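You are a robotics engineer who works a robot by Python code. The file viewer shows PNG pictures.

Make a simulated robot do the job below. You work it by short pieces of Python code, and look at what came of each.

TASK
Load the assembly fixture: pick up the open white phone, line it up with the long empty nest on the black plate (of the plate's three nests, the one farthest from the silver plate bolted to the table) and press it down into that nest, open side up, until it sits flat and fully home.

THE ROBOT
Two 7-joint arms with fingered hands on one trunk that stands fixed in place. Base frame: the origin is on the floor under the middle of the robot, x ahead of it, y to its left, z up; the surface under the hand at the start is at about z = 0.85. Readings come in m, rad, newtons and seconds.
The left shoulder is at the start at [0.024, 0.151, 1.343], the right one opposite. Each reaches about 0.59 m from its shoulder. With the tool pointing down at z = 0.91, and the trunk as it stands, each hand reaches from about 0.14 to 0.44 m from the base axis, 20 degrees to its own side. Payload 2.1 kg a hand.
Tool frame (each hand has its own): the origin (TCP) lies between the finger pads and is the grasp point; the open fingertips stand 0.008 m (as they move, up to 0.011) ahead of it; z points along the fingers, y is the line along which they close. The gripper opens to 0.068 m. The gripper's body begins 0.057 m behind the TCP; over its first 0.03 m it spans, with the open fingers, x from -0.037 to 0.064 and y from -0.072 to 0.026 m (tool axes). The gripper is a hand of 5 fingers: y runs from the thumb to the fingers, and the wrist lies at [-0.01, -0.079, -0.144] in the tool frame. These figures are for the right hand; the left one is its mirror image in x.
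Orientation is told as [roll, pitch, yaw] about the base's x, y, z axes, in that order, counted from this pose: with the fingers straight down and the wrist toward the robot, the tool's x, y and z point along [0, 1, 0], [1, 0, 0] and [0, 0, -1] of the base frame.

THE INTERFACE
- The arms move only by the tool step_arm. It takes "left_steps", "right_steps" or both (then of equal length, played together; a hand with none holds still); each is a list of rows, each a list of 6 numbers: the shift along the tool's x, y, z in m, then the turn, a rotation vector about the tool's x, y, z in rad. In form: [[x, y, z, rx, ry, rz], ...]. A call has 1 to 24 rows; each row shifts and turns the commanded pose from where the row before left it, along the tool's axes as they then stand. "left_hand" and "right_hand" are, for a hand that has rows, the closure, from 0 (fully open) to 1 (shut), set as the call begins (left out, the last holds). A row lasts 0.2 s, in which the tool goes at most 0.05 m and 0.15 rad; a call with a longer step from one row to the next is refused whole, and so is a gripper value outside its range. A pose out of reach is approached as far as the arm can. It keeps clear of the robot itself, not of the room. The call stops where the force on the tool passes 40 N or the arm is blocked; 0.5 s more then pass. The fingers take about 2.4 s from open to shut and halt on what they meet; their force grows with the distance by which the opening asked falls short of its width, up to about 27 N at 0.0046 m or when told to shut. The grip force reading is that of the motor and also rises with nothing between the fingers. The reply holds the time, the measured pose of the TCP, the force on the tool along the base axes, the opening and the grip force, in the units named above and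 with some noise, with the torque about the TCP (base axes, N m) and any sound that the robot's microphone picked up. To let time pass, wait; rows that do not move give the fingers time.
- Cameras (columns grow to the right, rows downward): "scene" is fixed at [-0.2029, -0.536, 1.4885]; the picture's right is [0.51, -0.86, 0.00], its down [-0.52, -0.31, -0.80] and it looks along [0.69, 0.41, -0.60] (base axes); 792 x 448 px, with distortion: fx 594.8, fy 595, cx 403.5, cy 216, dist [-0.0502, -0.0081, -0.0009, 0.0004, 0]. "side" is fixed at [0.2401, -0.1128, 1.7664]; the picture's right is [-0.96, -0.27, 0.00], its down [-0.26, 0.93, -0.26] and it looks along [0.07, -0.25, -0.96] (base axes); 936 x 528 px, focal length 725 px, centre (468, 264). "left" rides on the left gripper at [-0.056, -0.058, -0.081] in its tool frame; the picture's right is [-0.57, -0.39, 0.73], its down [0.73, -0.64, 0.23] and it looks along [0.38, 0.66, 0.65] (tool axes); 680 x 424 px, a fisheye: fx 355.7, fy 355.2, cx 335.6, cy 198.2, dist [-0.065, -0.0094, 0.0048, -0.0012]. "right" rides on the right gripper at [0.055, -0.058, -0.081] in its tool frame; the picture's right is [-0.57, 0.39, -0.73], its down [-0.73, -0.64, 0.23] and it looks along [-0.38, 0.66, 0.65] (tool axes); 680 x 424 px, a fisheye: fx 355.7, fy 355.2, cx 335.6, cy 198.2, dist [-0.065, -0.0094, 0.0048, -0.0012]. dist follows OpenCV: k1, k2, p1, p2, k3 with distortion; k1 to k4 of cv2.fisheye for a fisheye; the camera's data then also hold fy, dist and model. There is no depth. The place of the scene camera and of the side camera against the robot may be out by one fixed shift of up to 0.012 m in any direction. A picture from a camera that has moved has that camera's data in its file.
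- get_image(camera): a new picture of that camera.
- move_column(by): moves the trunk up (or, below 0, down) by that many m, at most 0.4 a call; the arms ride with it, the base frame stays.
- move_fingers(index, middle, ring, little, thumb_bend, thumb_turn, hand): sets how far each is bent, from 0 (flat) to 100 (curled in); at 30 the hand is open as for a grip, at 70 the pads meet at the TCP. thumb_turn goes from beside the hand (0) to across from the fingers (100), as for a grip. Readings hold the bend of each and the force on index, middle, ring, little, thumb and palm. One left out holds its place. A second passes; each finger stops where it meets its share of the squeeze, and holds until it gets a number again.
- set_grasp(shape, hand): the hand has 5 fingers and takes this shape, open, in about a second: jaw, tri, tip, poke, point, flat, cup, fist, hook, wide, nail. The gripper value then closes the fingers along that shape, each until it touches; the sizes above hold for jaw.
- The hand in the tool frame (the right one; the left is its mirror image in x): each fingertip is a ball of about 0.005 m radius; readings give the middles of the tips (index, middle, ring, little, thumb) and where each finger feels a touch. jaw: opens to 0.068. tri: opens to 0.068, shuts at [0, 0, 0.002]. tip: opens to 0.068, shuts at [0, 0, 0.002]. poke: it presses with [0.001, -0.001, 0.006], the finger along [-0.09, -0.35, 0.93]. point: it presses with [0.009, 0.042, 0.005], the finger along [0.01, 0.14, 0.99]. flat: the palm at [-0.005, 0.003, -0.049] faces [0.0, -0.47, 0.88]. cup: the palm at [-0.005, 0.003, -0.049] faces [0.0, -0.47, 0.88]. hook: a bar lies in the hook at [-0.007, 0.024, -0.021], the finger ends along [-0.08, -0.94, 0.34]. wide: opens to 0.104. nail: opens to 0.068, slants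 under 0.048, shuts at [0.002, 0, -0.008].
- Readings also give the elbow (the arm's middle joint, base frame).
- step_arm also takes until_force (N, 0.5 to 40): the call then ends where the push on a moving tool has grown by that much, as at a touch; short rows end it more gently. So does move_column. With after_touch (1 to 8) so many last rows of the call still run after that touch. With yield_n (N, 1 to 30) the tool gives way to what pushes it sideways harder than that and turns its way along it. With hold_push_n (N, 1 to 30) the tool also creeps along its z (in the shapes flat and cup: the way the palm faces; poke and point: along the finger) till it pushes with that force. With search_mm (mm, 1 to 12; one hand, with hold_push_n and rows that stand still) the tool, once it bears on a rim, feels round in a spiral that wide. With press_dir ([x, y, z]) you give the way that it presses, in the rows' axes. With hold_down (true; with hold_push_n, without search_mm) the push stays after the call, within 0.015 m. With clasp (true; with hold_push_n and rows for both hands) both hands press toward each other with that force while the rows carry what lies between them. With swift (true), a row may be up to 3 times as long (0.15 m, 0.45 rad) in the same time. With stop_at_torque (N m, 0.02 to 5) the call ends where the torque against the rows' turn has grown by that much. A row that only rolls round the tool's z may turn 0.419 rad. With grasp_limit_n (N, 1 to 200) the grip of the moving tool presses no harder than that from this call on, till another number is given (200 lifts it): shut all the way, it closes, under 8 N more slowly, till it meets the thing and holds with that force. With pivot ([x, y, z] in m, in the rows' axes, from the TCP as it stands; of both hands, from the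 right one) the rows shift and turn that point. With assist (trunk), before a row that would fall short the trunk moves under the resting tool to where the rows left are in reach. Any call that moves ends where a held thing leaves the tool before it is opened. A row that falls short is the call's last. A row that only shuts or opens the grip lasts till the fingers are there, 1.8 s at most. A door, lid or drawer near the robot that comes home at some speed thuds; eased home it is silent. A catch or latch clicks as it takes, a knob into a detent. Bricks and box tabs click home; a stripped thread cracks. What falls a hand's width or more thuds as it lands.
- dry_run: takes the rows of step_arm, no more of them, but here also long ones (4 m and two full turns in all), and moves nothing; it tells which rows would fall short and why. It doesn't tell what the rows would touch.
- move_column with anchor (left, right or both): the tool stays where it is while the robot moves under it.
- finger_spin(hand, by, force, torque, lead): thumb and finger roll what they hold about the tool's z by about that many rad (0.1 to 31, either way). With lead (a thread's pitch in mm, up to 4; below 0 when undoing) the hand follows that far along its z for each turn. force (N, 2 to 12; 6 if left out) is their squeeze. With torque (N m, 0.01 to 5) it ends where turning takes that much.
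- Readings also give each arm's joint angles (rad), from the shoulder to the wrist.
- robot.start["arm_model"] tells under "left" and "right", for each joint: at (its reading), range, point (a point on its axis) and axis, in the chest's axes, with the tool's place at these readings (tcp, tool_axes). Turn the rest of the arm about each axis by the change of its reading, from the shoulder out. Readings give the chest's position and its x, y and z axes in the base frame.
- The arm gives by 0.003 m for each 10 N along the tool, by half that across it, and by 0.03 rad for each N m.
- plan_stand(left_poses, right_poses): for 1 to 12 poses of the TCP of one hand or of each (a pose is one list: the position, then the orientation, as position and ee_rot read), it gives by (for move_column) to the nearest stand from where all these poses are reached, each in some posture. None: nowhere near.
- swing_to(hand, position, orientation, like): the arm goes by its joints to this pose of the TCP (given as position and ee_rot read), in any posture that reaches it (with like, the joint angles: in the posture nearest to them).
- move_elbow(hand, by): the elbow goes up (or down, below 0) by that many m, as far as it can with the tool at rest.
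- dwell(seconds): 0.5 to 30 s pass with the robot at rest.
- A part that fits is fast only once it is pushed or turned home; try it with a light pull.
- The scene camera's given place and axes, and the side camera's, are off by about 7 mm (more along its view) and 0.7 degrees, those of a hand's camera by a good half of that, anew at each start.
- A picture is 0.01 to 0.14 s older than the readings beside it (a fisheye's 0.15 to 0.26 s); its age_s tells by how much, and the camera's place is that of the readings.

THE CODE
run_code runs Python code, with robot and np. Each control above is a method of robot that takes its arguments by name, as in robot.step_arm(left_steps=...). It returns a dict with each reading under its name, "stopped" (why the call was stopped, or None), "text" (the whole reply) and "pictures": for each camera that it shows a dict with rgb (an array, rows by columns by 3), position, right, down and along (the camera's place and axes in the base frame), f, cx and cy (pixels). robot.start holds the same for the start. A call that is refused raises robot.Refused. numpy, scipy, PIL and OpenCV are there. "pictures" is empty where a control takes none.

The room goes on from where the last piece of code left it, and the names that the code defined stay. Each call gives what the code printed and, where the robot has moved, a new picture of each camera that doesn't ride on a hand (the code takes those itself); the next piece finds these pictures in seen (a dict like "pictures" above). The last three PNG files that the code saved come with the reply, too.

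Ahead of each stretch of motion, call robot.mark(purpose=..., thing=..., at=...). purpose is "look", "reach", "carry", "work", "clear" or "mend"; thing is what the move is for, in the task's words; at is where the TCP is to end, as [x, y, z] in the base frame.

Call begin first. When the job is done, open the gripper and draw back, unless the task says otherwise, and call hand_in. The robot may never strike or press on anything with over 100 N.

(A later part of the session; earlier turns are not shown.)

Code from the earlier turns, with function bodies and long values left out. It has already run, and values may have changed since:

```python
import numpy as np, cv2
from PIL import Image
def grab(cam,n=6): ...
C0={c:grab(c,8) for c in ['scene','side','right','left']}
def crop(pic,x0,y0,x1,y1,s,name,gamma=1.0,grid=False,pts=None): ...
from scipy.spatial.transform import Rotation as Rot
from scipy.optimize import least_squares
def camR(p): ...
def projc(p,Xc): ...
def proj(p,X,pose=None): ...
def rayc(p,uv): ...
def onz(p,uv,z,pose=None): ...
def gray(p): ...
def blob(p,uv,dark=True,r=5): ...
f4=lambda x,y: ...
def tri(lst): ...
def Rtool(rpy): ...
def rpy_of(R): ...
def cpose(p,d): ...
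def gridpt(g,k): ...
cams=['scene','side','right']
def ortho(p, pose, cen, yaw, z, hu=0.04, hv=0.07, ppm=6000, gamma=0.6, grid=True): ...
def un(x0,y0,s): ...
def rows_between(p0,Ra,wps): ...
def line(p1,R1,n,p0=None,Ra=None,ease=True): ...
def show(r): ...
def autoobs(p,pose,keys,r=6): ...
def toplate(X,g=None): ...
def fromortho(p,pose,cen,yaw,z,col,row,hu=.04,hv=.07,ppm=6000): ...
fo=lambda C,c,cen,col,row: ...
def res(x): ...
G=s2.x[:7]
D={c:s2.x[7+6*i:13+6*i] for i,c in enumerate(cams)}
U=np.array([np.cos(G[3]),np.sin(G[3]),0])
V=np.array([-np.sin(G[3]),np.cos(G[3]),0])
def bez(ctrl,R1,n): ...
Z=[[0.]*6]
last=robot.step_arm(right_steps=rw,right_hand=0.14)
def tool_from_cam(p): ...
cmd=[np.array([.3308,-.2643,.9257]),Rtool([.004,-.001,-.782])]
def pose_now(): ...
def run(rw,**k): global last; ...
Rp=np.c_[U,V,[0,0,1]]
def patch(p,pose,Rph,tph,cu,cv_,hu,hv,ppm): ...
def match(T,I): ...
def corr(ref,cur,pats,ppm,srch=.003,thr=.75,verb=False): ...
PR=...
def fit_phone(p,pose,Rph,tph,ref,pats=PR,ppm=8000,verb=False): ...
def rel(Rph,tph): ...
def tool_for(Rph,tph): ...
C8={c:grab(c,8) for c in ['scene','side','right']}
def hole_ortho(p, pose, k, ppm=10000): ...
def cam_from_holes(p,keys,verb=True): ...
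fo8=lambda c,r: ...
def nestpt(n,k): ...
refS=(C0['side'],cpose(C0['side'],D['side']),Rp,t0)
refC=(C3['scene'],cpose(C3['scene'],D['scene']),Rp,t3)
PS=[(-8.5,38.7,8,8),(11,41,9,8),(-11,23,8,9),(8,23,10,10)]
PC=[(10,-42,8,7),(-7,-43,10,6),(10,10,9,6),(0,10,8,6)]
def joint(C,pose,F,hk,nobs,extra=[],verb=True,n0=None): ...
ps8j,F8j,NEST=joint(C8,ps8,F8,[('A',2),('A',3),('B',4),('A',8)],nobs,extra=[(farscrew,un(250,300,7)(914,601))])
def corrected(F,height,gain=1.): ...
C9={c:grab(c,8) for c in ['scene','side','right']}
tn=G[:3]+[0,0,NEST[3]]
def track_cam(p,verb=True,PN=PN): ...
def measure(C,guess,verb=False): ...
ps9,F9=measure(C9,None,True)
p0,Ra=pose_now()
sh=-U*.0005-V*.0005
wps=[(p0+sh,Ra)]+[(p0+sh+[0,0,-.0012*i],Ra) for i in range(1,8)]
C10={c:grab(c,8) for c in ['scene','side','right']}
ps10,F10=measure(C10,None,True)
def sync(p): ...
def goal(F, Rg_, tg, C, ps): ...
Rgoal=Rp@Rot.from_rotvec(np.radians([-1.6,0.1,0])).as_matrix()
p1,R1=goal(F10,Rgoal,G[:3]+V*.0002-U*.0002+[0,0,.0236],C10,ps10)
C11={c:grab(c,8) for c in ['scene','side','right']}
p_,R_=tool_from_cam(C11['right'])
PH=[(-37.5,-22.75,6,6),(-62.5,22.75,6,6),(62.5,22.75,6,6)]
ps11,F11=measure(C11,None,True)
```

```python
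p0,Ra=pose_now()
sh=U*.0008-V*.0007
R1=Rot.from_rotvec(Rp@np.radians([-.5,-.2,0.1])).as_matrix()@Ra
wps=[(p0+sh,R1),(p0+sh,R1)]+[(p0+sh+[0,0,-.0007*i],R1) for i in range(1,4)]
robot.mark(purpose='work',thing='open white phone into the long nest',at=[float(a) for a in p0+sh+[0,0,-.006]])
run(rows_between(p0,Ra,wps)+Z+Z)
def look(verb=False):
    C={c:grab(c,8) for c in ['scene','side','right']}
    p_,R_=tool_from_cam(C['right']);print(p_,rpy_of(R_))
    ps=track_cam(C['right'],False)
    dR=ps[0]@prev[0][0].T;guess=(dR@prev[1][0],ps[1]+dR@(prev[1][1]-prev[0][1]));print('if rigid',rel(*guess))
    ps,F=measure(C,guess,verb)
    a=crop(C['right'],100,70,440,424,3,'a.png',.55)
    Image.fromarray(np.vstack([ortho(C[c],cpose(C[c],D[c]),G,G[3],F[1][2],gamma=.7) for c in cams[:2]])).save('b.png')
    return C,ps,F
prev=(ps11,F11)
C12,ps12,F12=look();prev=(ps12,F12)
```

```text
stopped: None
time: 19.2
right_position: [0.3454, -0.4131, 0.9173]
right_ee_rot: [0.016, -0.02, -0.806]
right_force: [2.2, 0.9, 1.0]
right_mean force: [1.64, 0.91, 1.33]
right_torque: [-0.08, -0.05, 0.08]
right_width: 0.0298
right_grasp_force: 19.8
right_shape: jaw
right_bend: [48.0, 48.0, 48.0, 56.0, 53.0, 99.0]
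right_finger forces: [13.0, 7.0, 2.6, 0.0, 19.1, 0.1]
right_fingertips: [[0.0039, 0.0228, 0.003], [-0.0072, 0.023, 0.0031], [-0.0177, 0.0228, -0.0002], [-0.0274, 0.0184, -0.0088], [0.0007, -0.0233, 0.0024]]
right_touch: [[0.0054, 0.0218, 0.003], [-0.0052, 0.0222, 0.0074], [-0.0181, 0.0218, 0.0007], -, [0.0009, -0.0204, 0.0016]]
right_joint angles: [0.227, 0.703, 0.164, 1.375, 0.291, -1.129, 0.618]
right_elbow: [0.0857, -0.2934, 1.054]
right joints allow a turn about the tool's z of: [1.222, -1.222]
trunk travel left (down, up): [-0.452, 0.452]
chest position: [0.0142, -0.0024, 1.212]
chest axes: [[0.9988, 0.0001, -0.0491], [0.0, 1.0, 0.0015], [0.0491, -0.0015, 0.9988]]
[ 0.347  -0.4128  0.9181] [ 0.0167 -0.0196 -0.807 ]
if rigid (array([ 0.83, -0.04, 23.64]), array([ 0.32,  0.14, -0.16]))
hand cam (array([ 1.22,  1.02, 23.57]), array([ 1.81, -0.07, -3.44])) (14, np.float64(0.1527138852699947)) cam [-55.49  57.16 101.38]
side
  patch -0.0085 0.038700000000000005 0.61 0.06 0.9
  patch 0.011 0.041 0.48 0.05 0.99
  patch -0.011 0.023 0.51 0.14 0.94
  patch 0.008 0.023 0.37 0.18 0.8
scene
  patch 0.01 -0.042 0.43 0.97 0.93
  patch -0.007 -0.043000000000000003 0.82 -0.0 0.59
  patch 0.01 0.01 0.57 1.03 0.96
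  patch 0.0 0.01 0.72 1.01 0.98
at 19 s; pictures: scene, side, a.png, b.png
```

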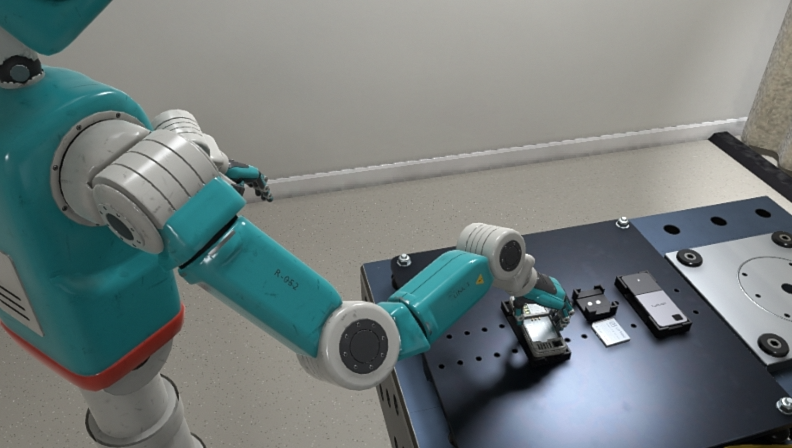

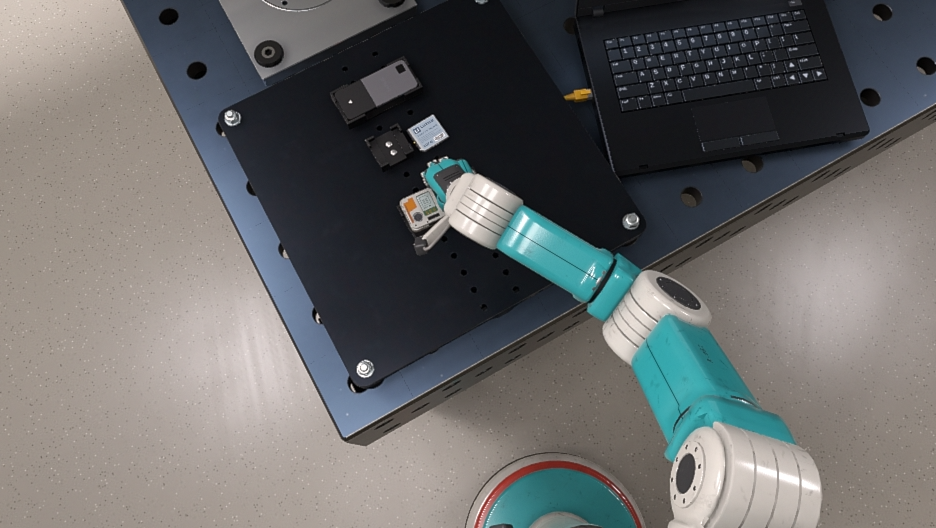

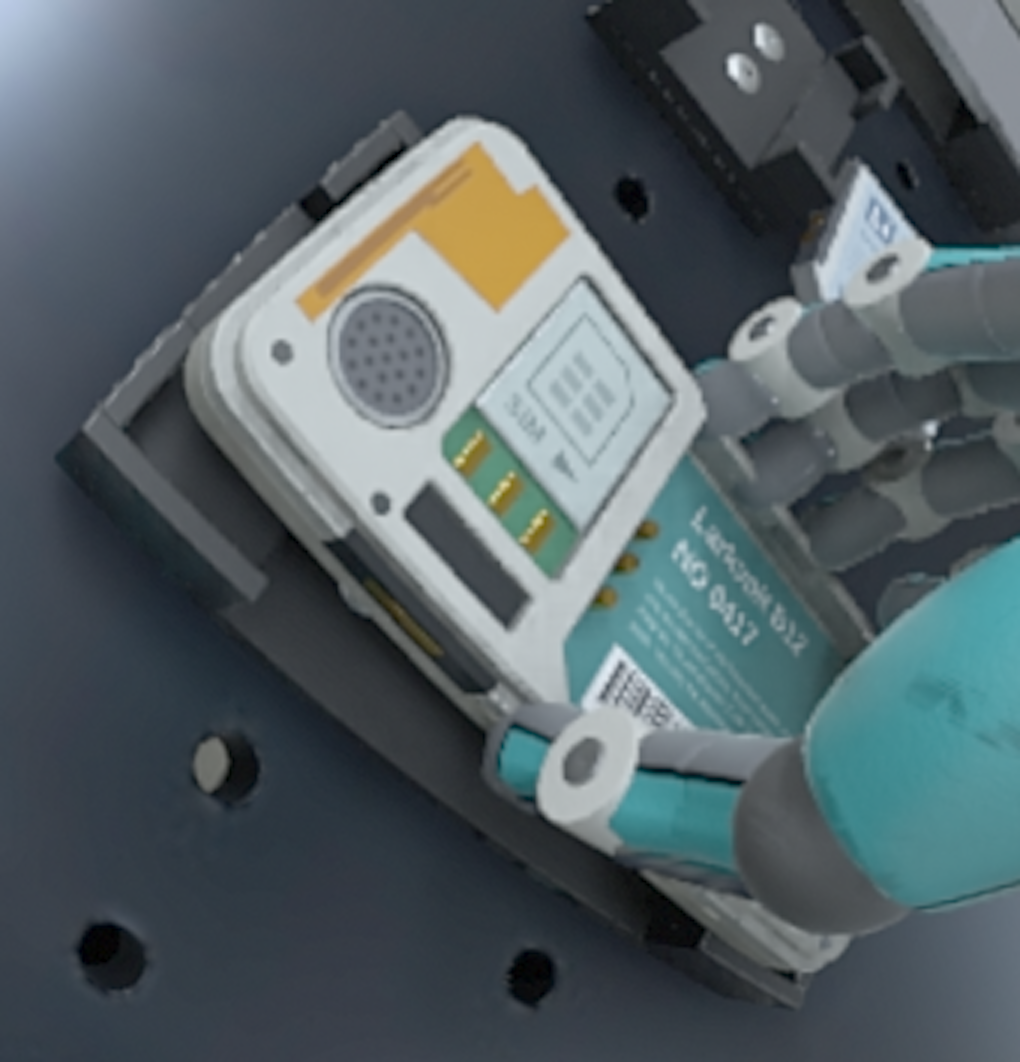

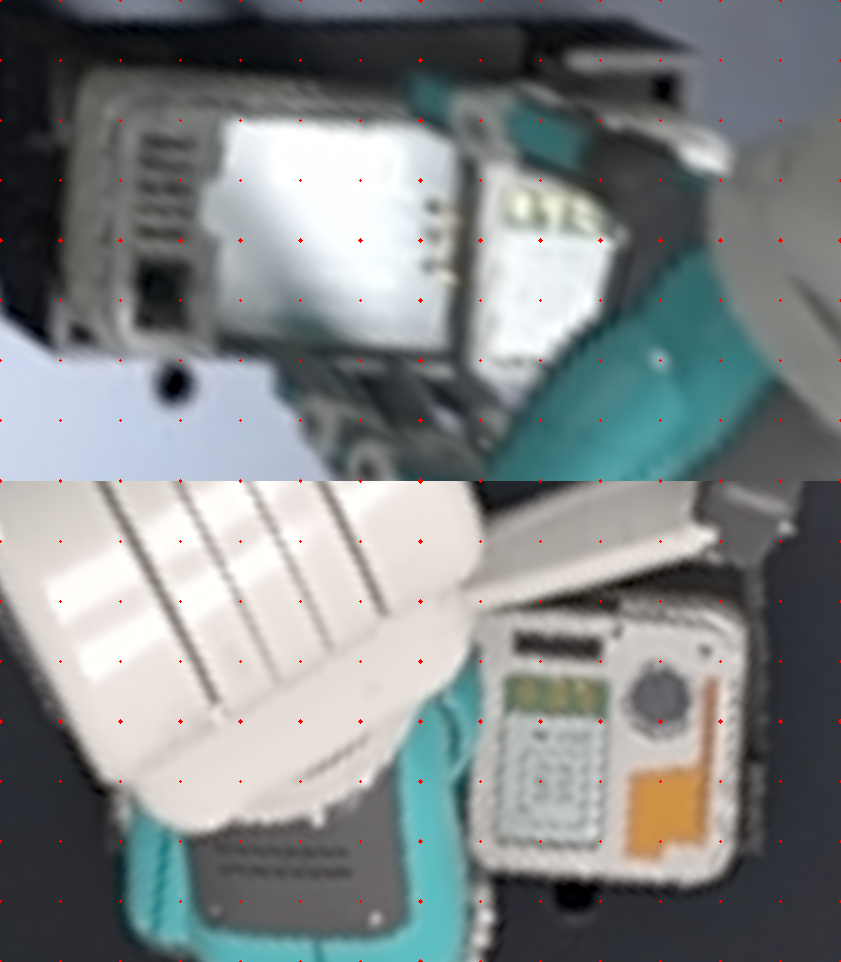

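```python
p0,Ra=pose_now()
sh=-U*.0024-V*.0004
R1=Rot.from_rotvec(Rp@np.radians([-.8,0,1.3])).as_matrix()@Ra
run(line(p0+sh,R1,7,ease=False)+Z*6,hold_push_n=4)
C13,ps13,F13=look();prev=(ps13,F13)
```

```text
stopped: None
time: 22.0
right_position: [0.3446, -0.4119, 0.9122]
right_ee_rot: [0.007, -0.022, -0.786]
right_force: [2.1, 2.4, 0.8]
right_mean force: [2.7, 1.46, 0.48]
right_torque: [-0.06, 0.0, 0.03]
right_width: 0.0299
right_grasp_force: 19.7
right_shape: jaw
right_bend: [48.0, 48.0, 49.0, 56.0, 53.0, 100.0]
right_finger forces: [10.7, 7.8, 4.0, 0.0, 19.9, 0.0]
right_fingertips: [[0.0048, 0.0231, 0.0024], [-0.0081, 0.0224, 0.003], [-0.0177, 0.0228, -0.0002], [-0.0274, 0.0184, -0.0088], [-0.0002, -0.0226, 0.0021]]
right_touch: [[0.0052, 0.0218, 0.0028], [-0.0087, 0.0221, 0.0038], [-0.0178, 0.0208, 0.0005], -, [-0.0009, -0.0207, 0.002]]
right_joint angles: [0.215, 0.702, 0.159, 1.372, 0.295, -1.11, 0.604]
right_elbow: [0.0805, -0.2947, 1.0544]
right joints allow a turn about the tool's z of: [1.222, -1.222]
trunk travel left (down, up): [-0.452, 0.452]
chest position: [0.0142, -0.0021, 1.212]
chest axes: [[0.9988, 0.0001, -0.0491], [0.0, 1.0, 0.0012], [0.0491, -0.0012, 0.9988]]
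[ 0.3448 -0.4119  0.9128] [ 0.007  -0.0211 -0.7855]
if rigid (array([-0.98,  0.71, 18.55]), array([ 1.37, -0.17, -2.24]))
hand cam (array([-1.23,  0.21, 18.44]), array([ 0.48,  0.27, -0.22])) (14, np.float64(0.23098205773836408)) cam [-58.99  56.26  95.82]
side
  patch -0.0085 0.038700000000000005 0.43 0.51 0.92
  patch 0.011 0.041 0.5 0.25 0.99
  patch -0.011 0.023 0.56 0.52 0.95
  patch 0.008 0.023 0.31 0.38 0.69
scene
  patch 0.01 -0.042 0.7 2.28 0.83
  patch -0.007 -0.043000000000000003 1.06 0.82 0.67
  patch 0.01 0.01 0.25 1.14 0.97
  patch 0.0 0.01 1.29 1.21 0.97
at 22 s; pictures: scene, side, a.png, b.png
```

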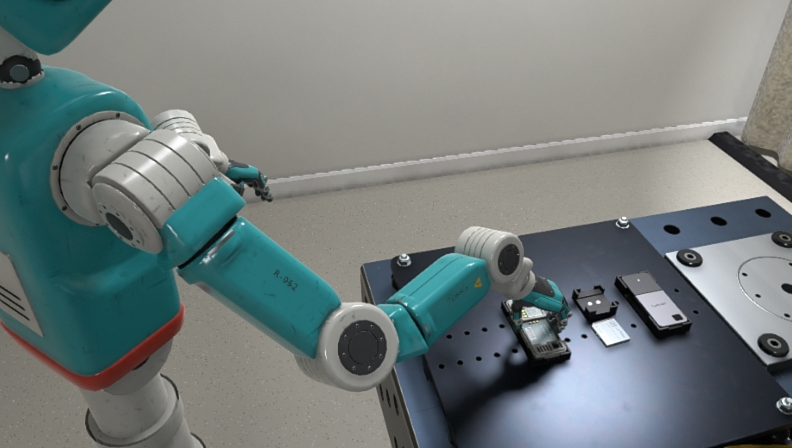

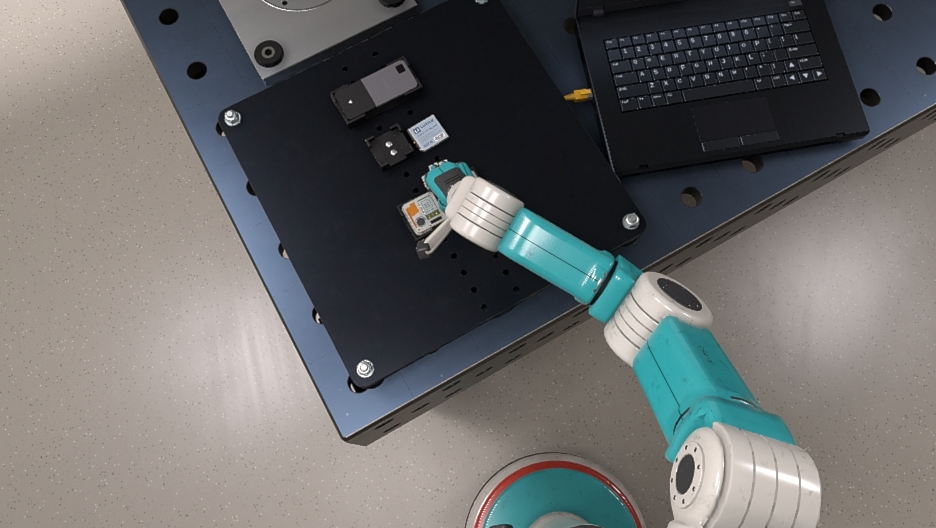

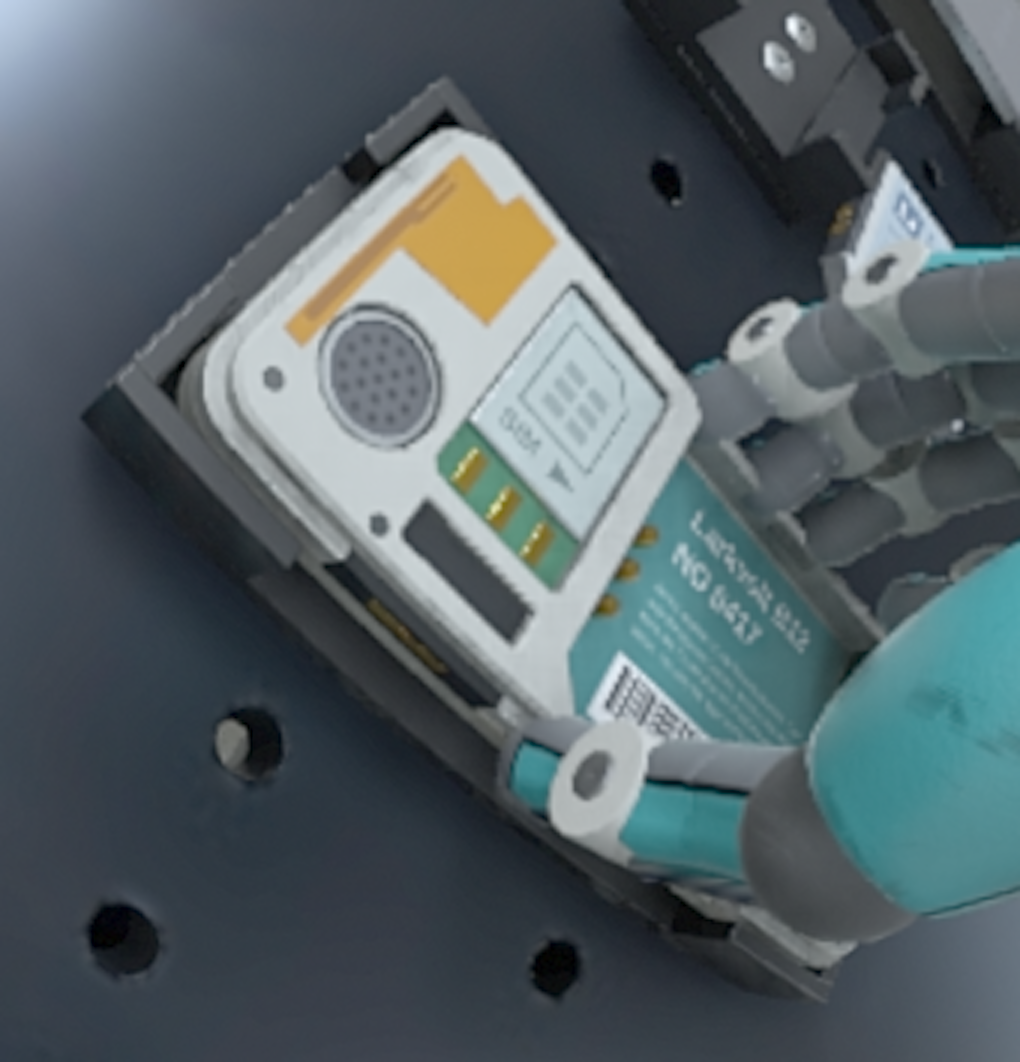

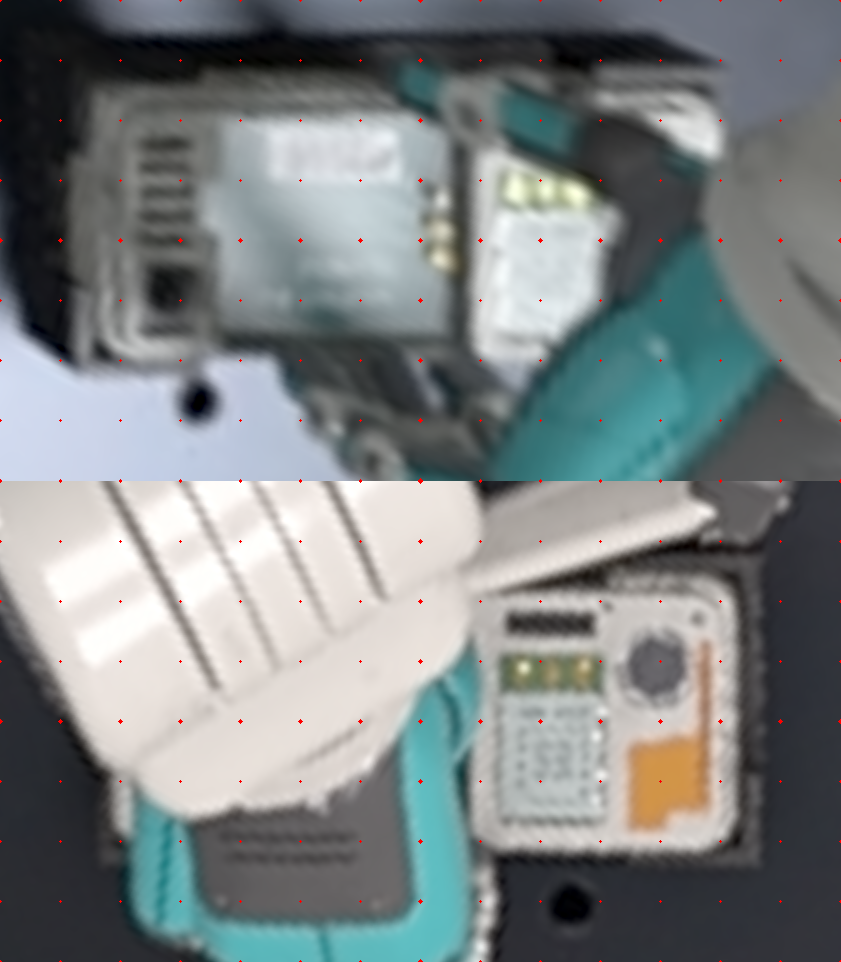

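```python
sync(C13['right']);p0,Ra=pose_now()
robot.mark(purpose='work',thing='open white phone, pressed home in the long nest',at=[float(a) for a in p0+U*.0005-[0,0,.001]])
run(line(p0+U*.0005,Ra,2,ease=False)+Z*8,hold_push_n=14)
C14,ps14,F14=look();prev=(ps14,F14)
```

```text
stopped: None
time: 24.2
right_position: [0.344, -0.4107, 0.912]
right_ee_rot: [0.006, -0.029, -0.788]
right_force: [-0.7, 1.3, 13.2]
right_mean force: [0.13, 1.62, 12.93]
right_torque: [-0.12, -0.01, 0.04]
right_width: 0.0302
right_grasp_force: 19.9
right_shape: jaw
right_bend: [49.0, 49.0, 48.0, 56.0, 53.0, 100.0]
right_finger forces: [11.8, 9.7, 3.0, 0.0, 23.5, 0.0]
right_fingertips: [[0.004, 0.0233, 0.0037], [-0.0078, 0.0231, 0.0014], [-0.0181, 0.0244, 0.0], [-0.0274, 0.0184, -0.0088], [-0.0002, -0.0226, 0.0021]]
right_touch: [[0.0043, 0.0207, 0.0025], [-0.0077, 0.022, 0.0058], [-0.0181, 0.021, 0.0003], -, [-0.0009, -0.0207, 0.0023]]
right_joint angles: [0.23, 0.696, 0.15, 1.346, 0.286, -1.091, 0.6]
right_elbow: [0.0843, -0.2929, 1.0532]
right joints allow a turn about the tool's z of: [1.222, -1.222]
trunk travel left (down, up): [-0.452, 0.452]
chest position: [0.012, 0.0014, 1.2124]
chest axes: [[0.9989, 0.0, -0.0469], [0.0, 1.0, -0.0004], [0.0469, 0.0004, 0.9989]]
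[ 0.3451 -0.4108  0.9125] [ 0.0043 -0.0271 -0.7871]
if rigid (array([-0.94,  0.54, 17.61]), array([ 0.41, -0.07, -0.25]))
hand cam (array([-1.13,  0.35, 18.24]), array([ 0.44, -0.16, -0.18])) (14, np.float64(0.29825160228462394)) cam [-59.13  56.71  94.57]
side
  patch -0.0085 0.038700000000000005 0.4 0.29 0.9
  patch 0.011 0.041 0.44 0.16 0.99
  patch -0.011 0.023 0.49 0.49 0.94
  patch 0.008 0.023 0.29 0.22 0.74
scene
  patch 0.01 -0.042 0.26 2.14 0.83
  patch -0.007 -0.043000000000000003 0.92 0.64 0.63
  patch 0.01 0.01 0.47 0.98 0.97
  patch 0.0 0.01 1.57 1.11 0.97
at 24 s; pictures: scene, side, a.png, b.png
```

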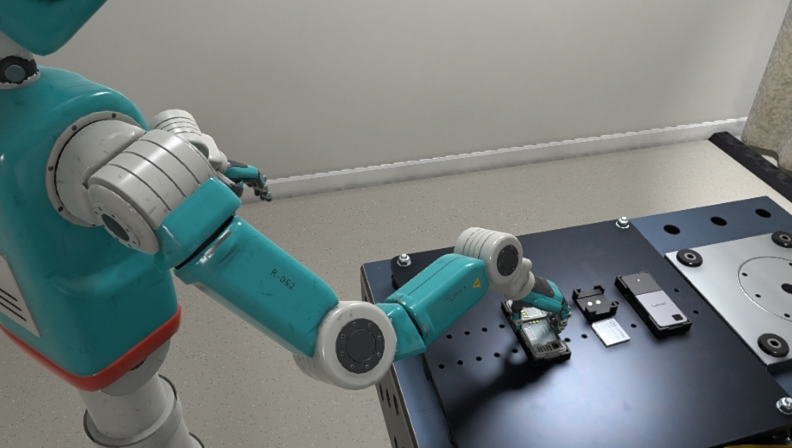

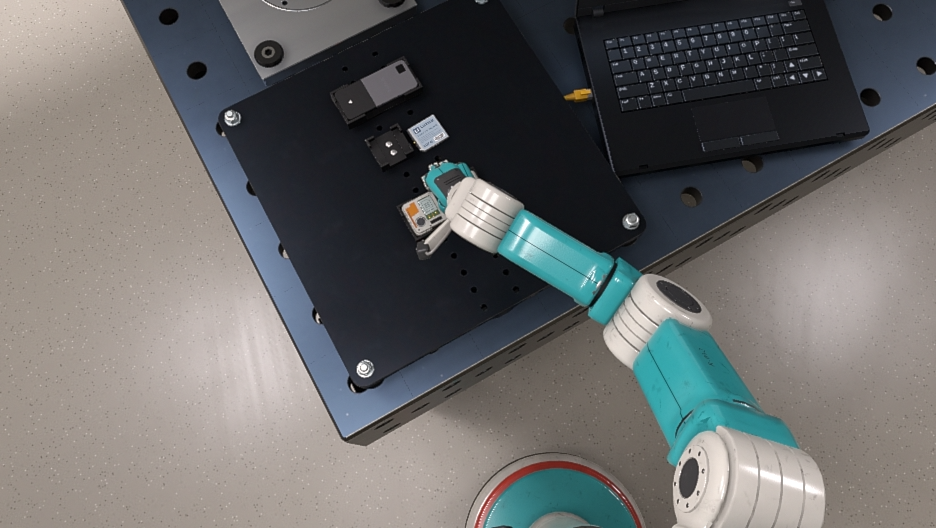

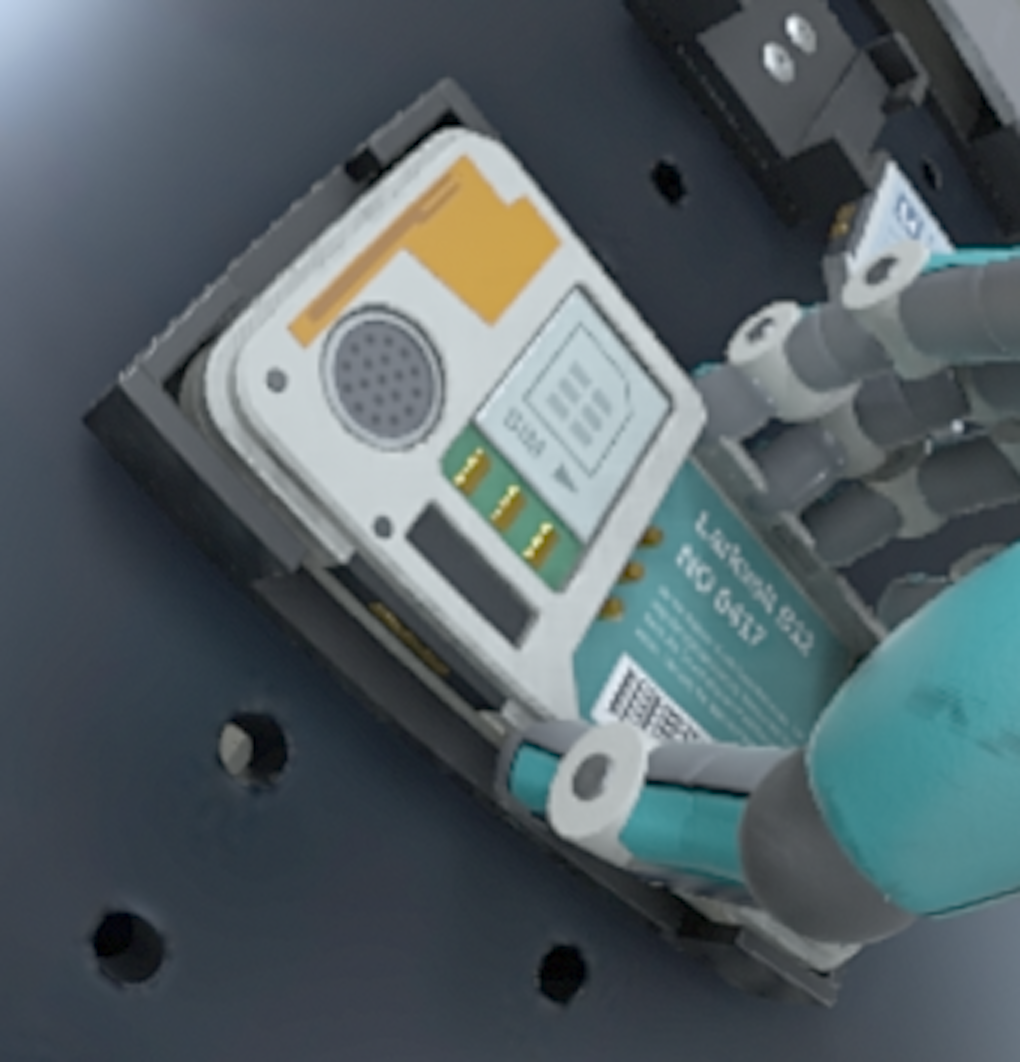

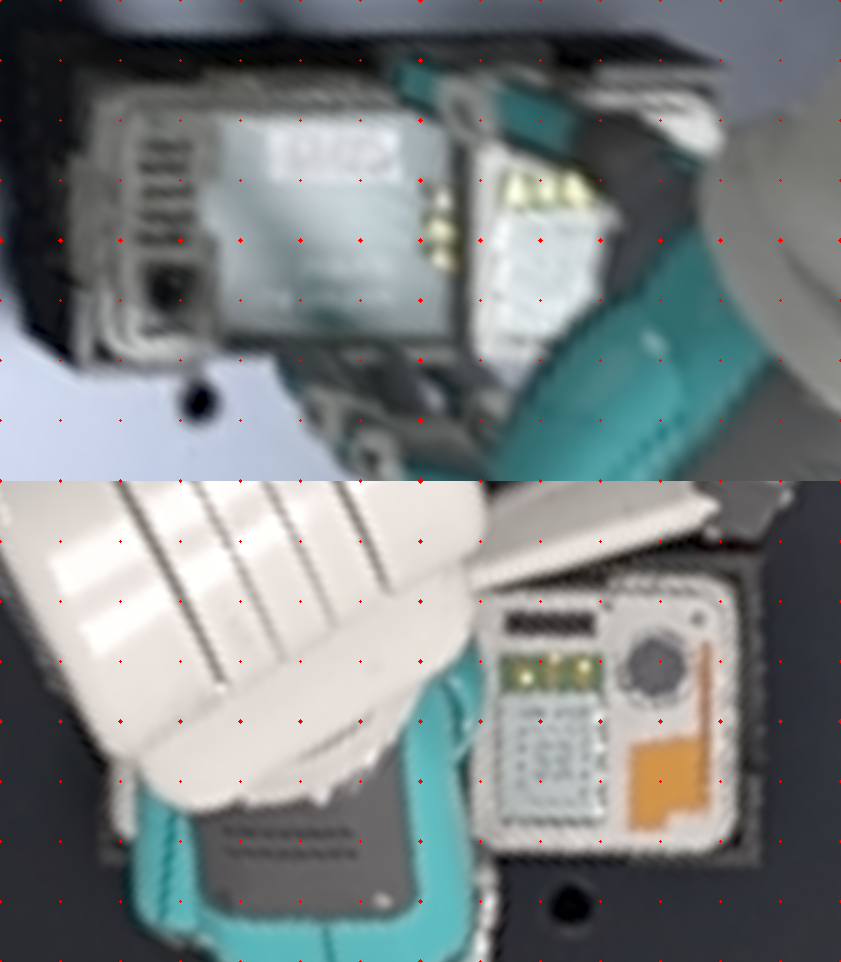

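```python
f6=un(105,95,6);f7=un(250,300,7)
def depth_pair(p,ps,top,bot):
    X=onz(p,top,G[2]+NEST[3],ps)[0]
    ds=np.linspace(0,.012,241);e=[np.linalg.norm(proj(p,X-[0,0,d],ps)[0]-bot) for d in ds]
    return toplate(X)[0]*1e3,ds[np.argmin(e)]*1e3,min(e)
print(depth_pair(C8['right'],ps8j,f6(596,208),f6(556,240)))
print(depth_pair(C8['right'],ps8j,f6(619,241),f6(579,272)))
ims=[]
for h in [NEST[3],.0066]:
    row=[]
    for p,ps in [(C8['right'],ps8j),(C9['right'],ps9),(C0['scene'],refC[1])]:
        for cu,cv_ in [(.012,.052),(-.022,-.034)]:
            im=np.ascontiguousarray((255*(patch(p,ps,Rp,G[:3]+[0,0,h],cu,cv_,.008,.006,20000)**2/255*2).clip(0,1)**.55).astype(np.uint8))
            im[::20,::20]=(255,0,0);im[160,::4]=(255,255,0);im[::4,120]=(255,255,0);row.append(im)
    ims.append(np.hstack(row))
Image.fromarray(np.vstack(ims)).save('a.png')
a=crop(C14['right'],120,85,300,290,5,'b.png',.45)
a=crop(C14['scene'],500,300,585,375,12,'c.png',.5)
```

```text
(array([10.775 , 55.2405, 12.3204]), np.float64(5.25), np.float64(0.22628341232616436))
(array([10.6951, 52.8467, 12.3204]), np.float64(5.200000000000001), np.float64(0.13862933860179164))
at 24 s; pictures: a.png, b.png, c.png
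```

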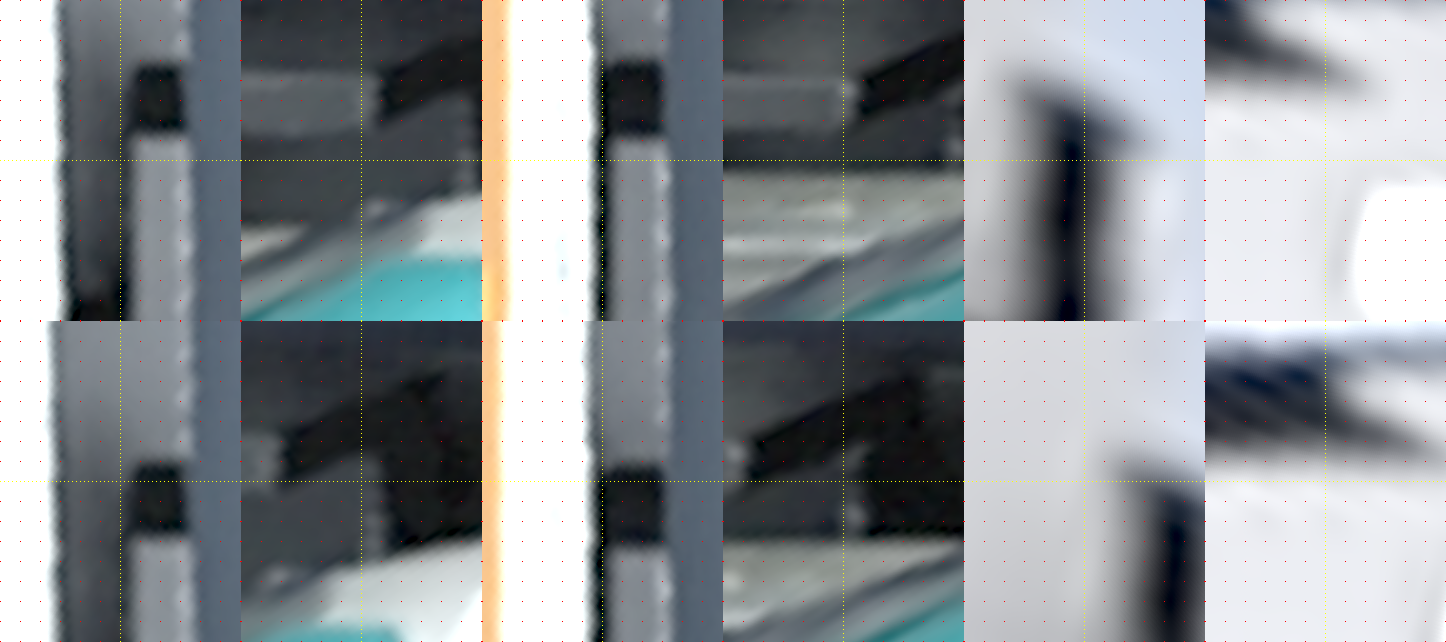

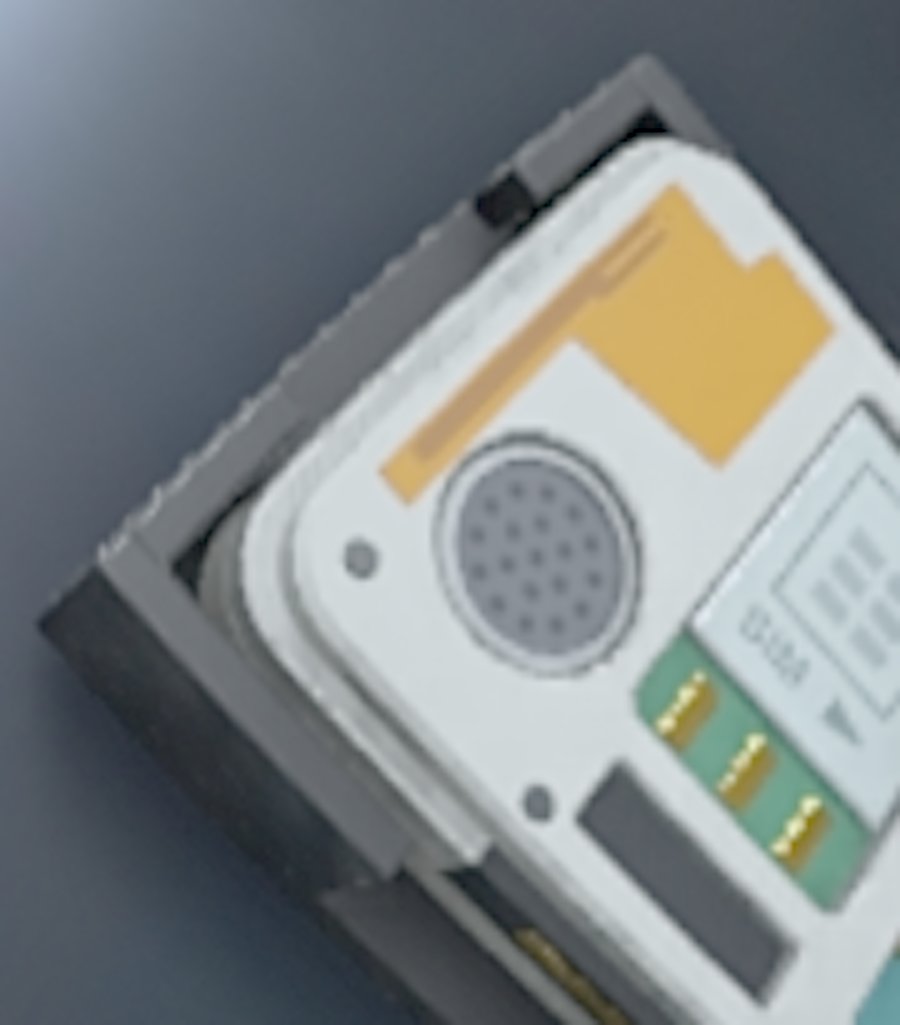

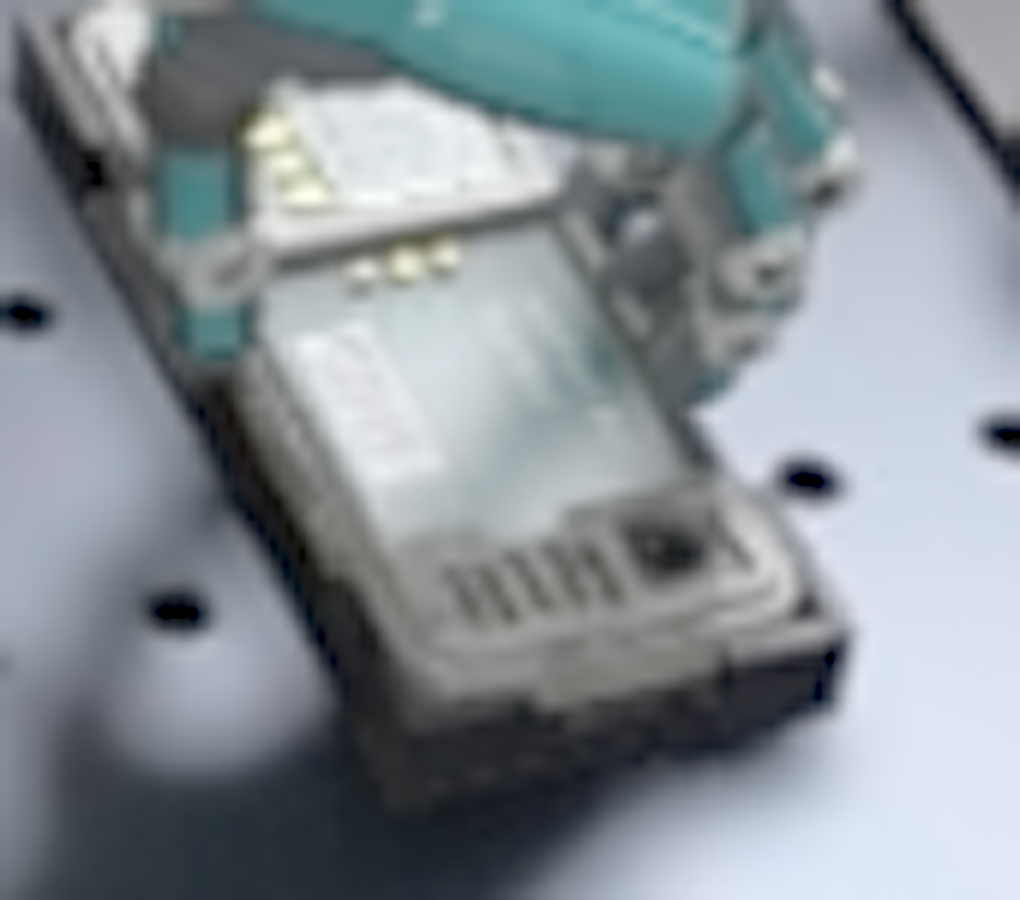

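```python
sync(C14['right']);p0,Ra=pose_now()
end=np.array([.265,-.33,1.01])
robot.mark(purpose='clear',thing='open white phone',at=[float(a) for a in end])
w=[(p0+[0,0,z],Ra) for z in (.0005,.0015,.003,.005)]
c=[p0+[0,0,.005],p0+[0,0,.06],p0+[0,0,.095],end]
for i in range(1,11):
    t=i/10;t=t*t*(3-2*t);q=c
    while len(q)>1: q=[a*(1-t)+b*t for a,b in zip(q[:-1],q[1:])]
    w.append((q[0],Ra))
rw=rows_between(p0,Ra,w)
print(robot.dry_run(right_steps=rw)['text'])
run(rw,right_hand=0.0)
C15={c:grab(c,10) for c in ['scene','side','right']}
Image.fromarray(np.vstack([ortho(C15[c],cpose(C15[c],D[c]),G,G[3],G[2]+.018,gamma=.65) for c in cams])).save('a.png')
a=crop(C15['scene'],485,265,700,380,5,'b.png',.7)
a=crop(C15['right'],140,50,420,330,3,'c.png',.6)
```

```text
every row is in reach
right fingertips at the last pose, as now bent (base frame): [[0.284, -0.345, 1.002], [0.275, -0.353, 1.003], [0.269, -0.361, 1.005], [0.257, -0.364, 1.013], [0.248, -0.315, 1.002]]
stopped: None
time: 28.6
right_position: [0.2631, -0.329, 1.004]
right_ee_rot: [0.005, -0.024, -0.789]
right_force: [-0.6, 0.1, -0.2]
right_torque: [-0.04, -0.01, 0.01]
right_width: 0.066
right_grasp_force: 0.2
right_shape: jaw
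right_bend: [31.0, 30.0, 30.0, 31.0, 30.0, 97.0]
right_finger forces: [0.1, 0.1, 0.0, 0.0, 0.0, 0.0]
right_fingertips: [[0.0054, 0.0384, 0.0022], [-0.0069, 0.0376, 0.0019], [-0.0182, 0.039, -0.0003], [-0.0285, 0.0366, -0.0121], [-0.0003, -0.0391, 0.0008]]
right_joint angles: [-0.159, 0.677, 0.426, 2.307, 0.328, -1.735, 0.792]
right_elbow: [0.0229, -0.2947, 1.0453]
right joints allow a turn about the tool's z of: [0.349, -4.014]
trunk travel left (down, up): [-0.452, 0.452]
chest position: [0.0139, -0.002, 1.2125]
chest axes: [[0.9988, 0.0, -0.0481], [0.0, 1.0, 0.0018], [0.0481, -0.0018, 0.9988]]
at 29 s; pictures: scene, side, a.png, b.png, c.png
```

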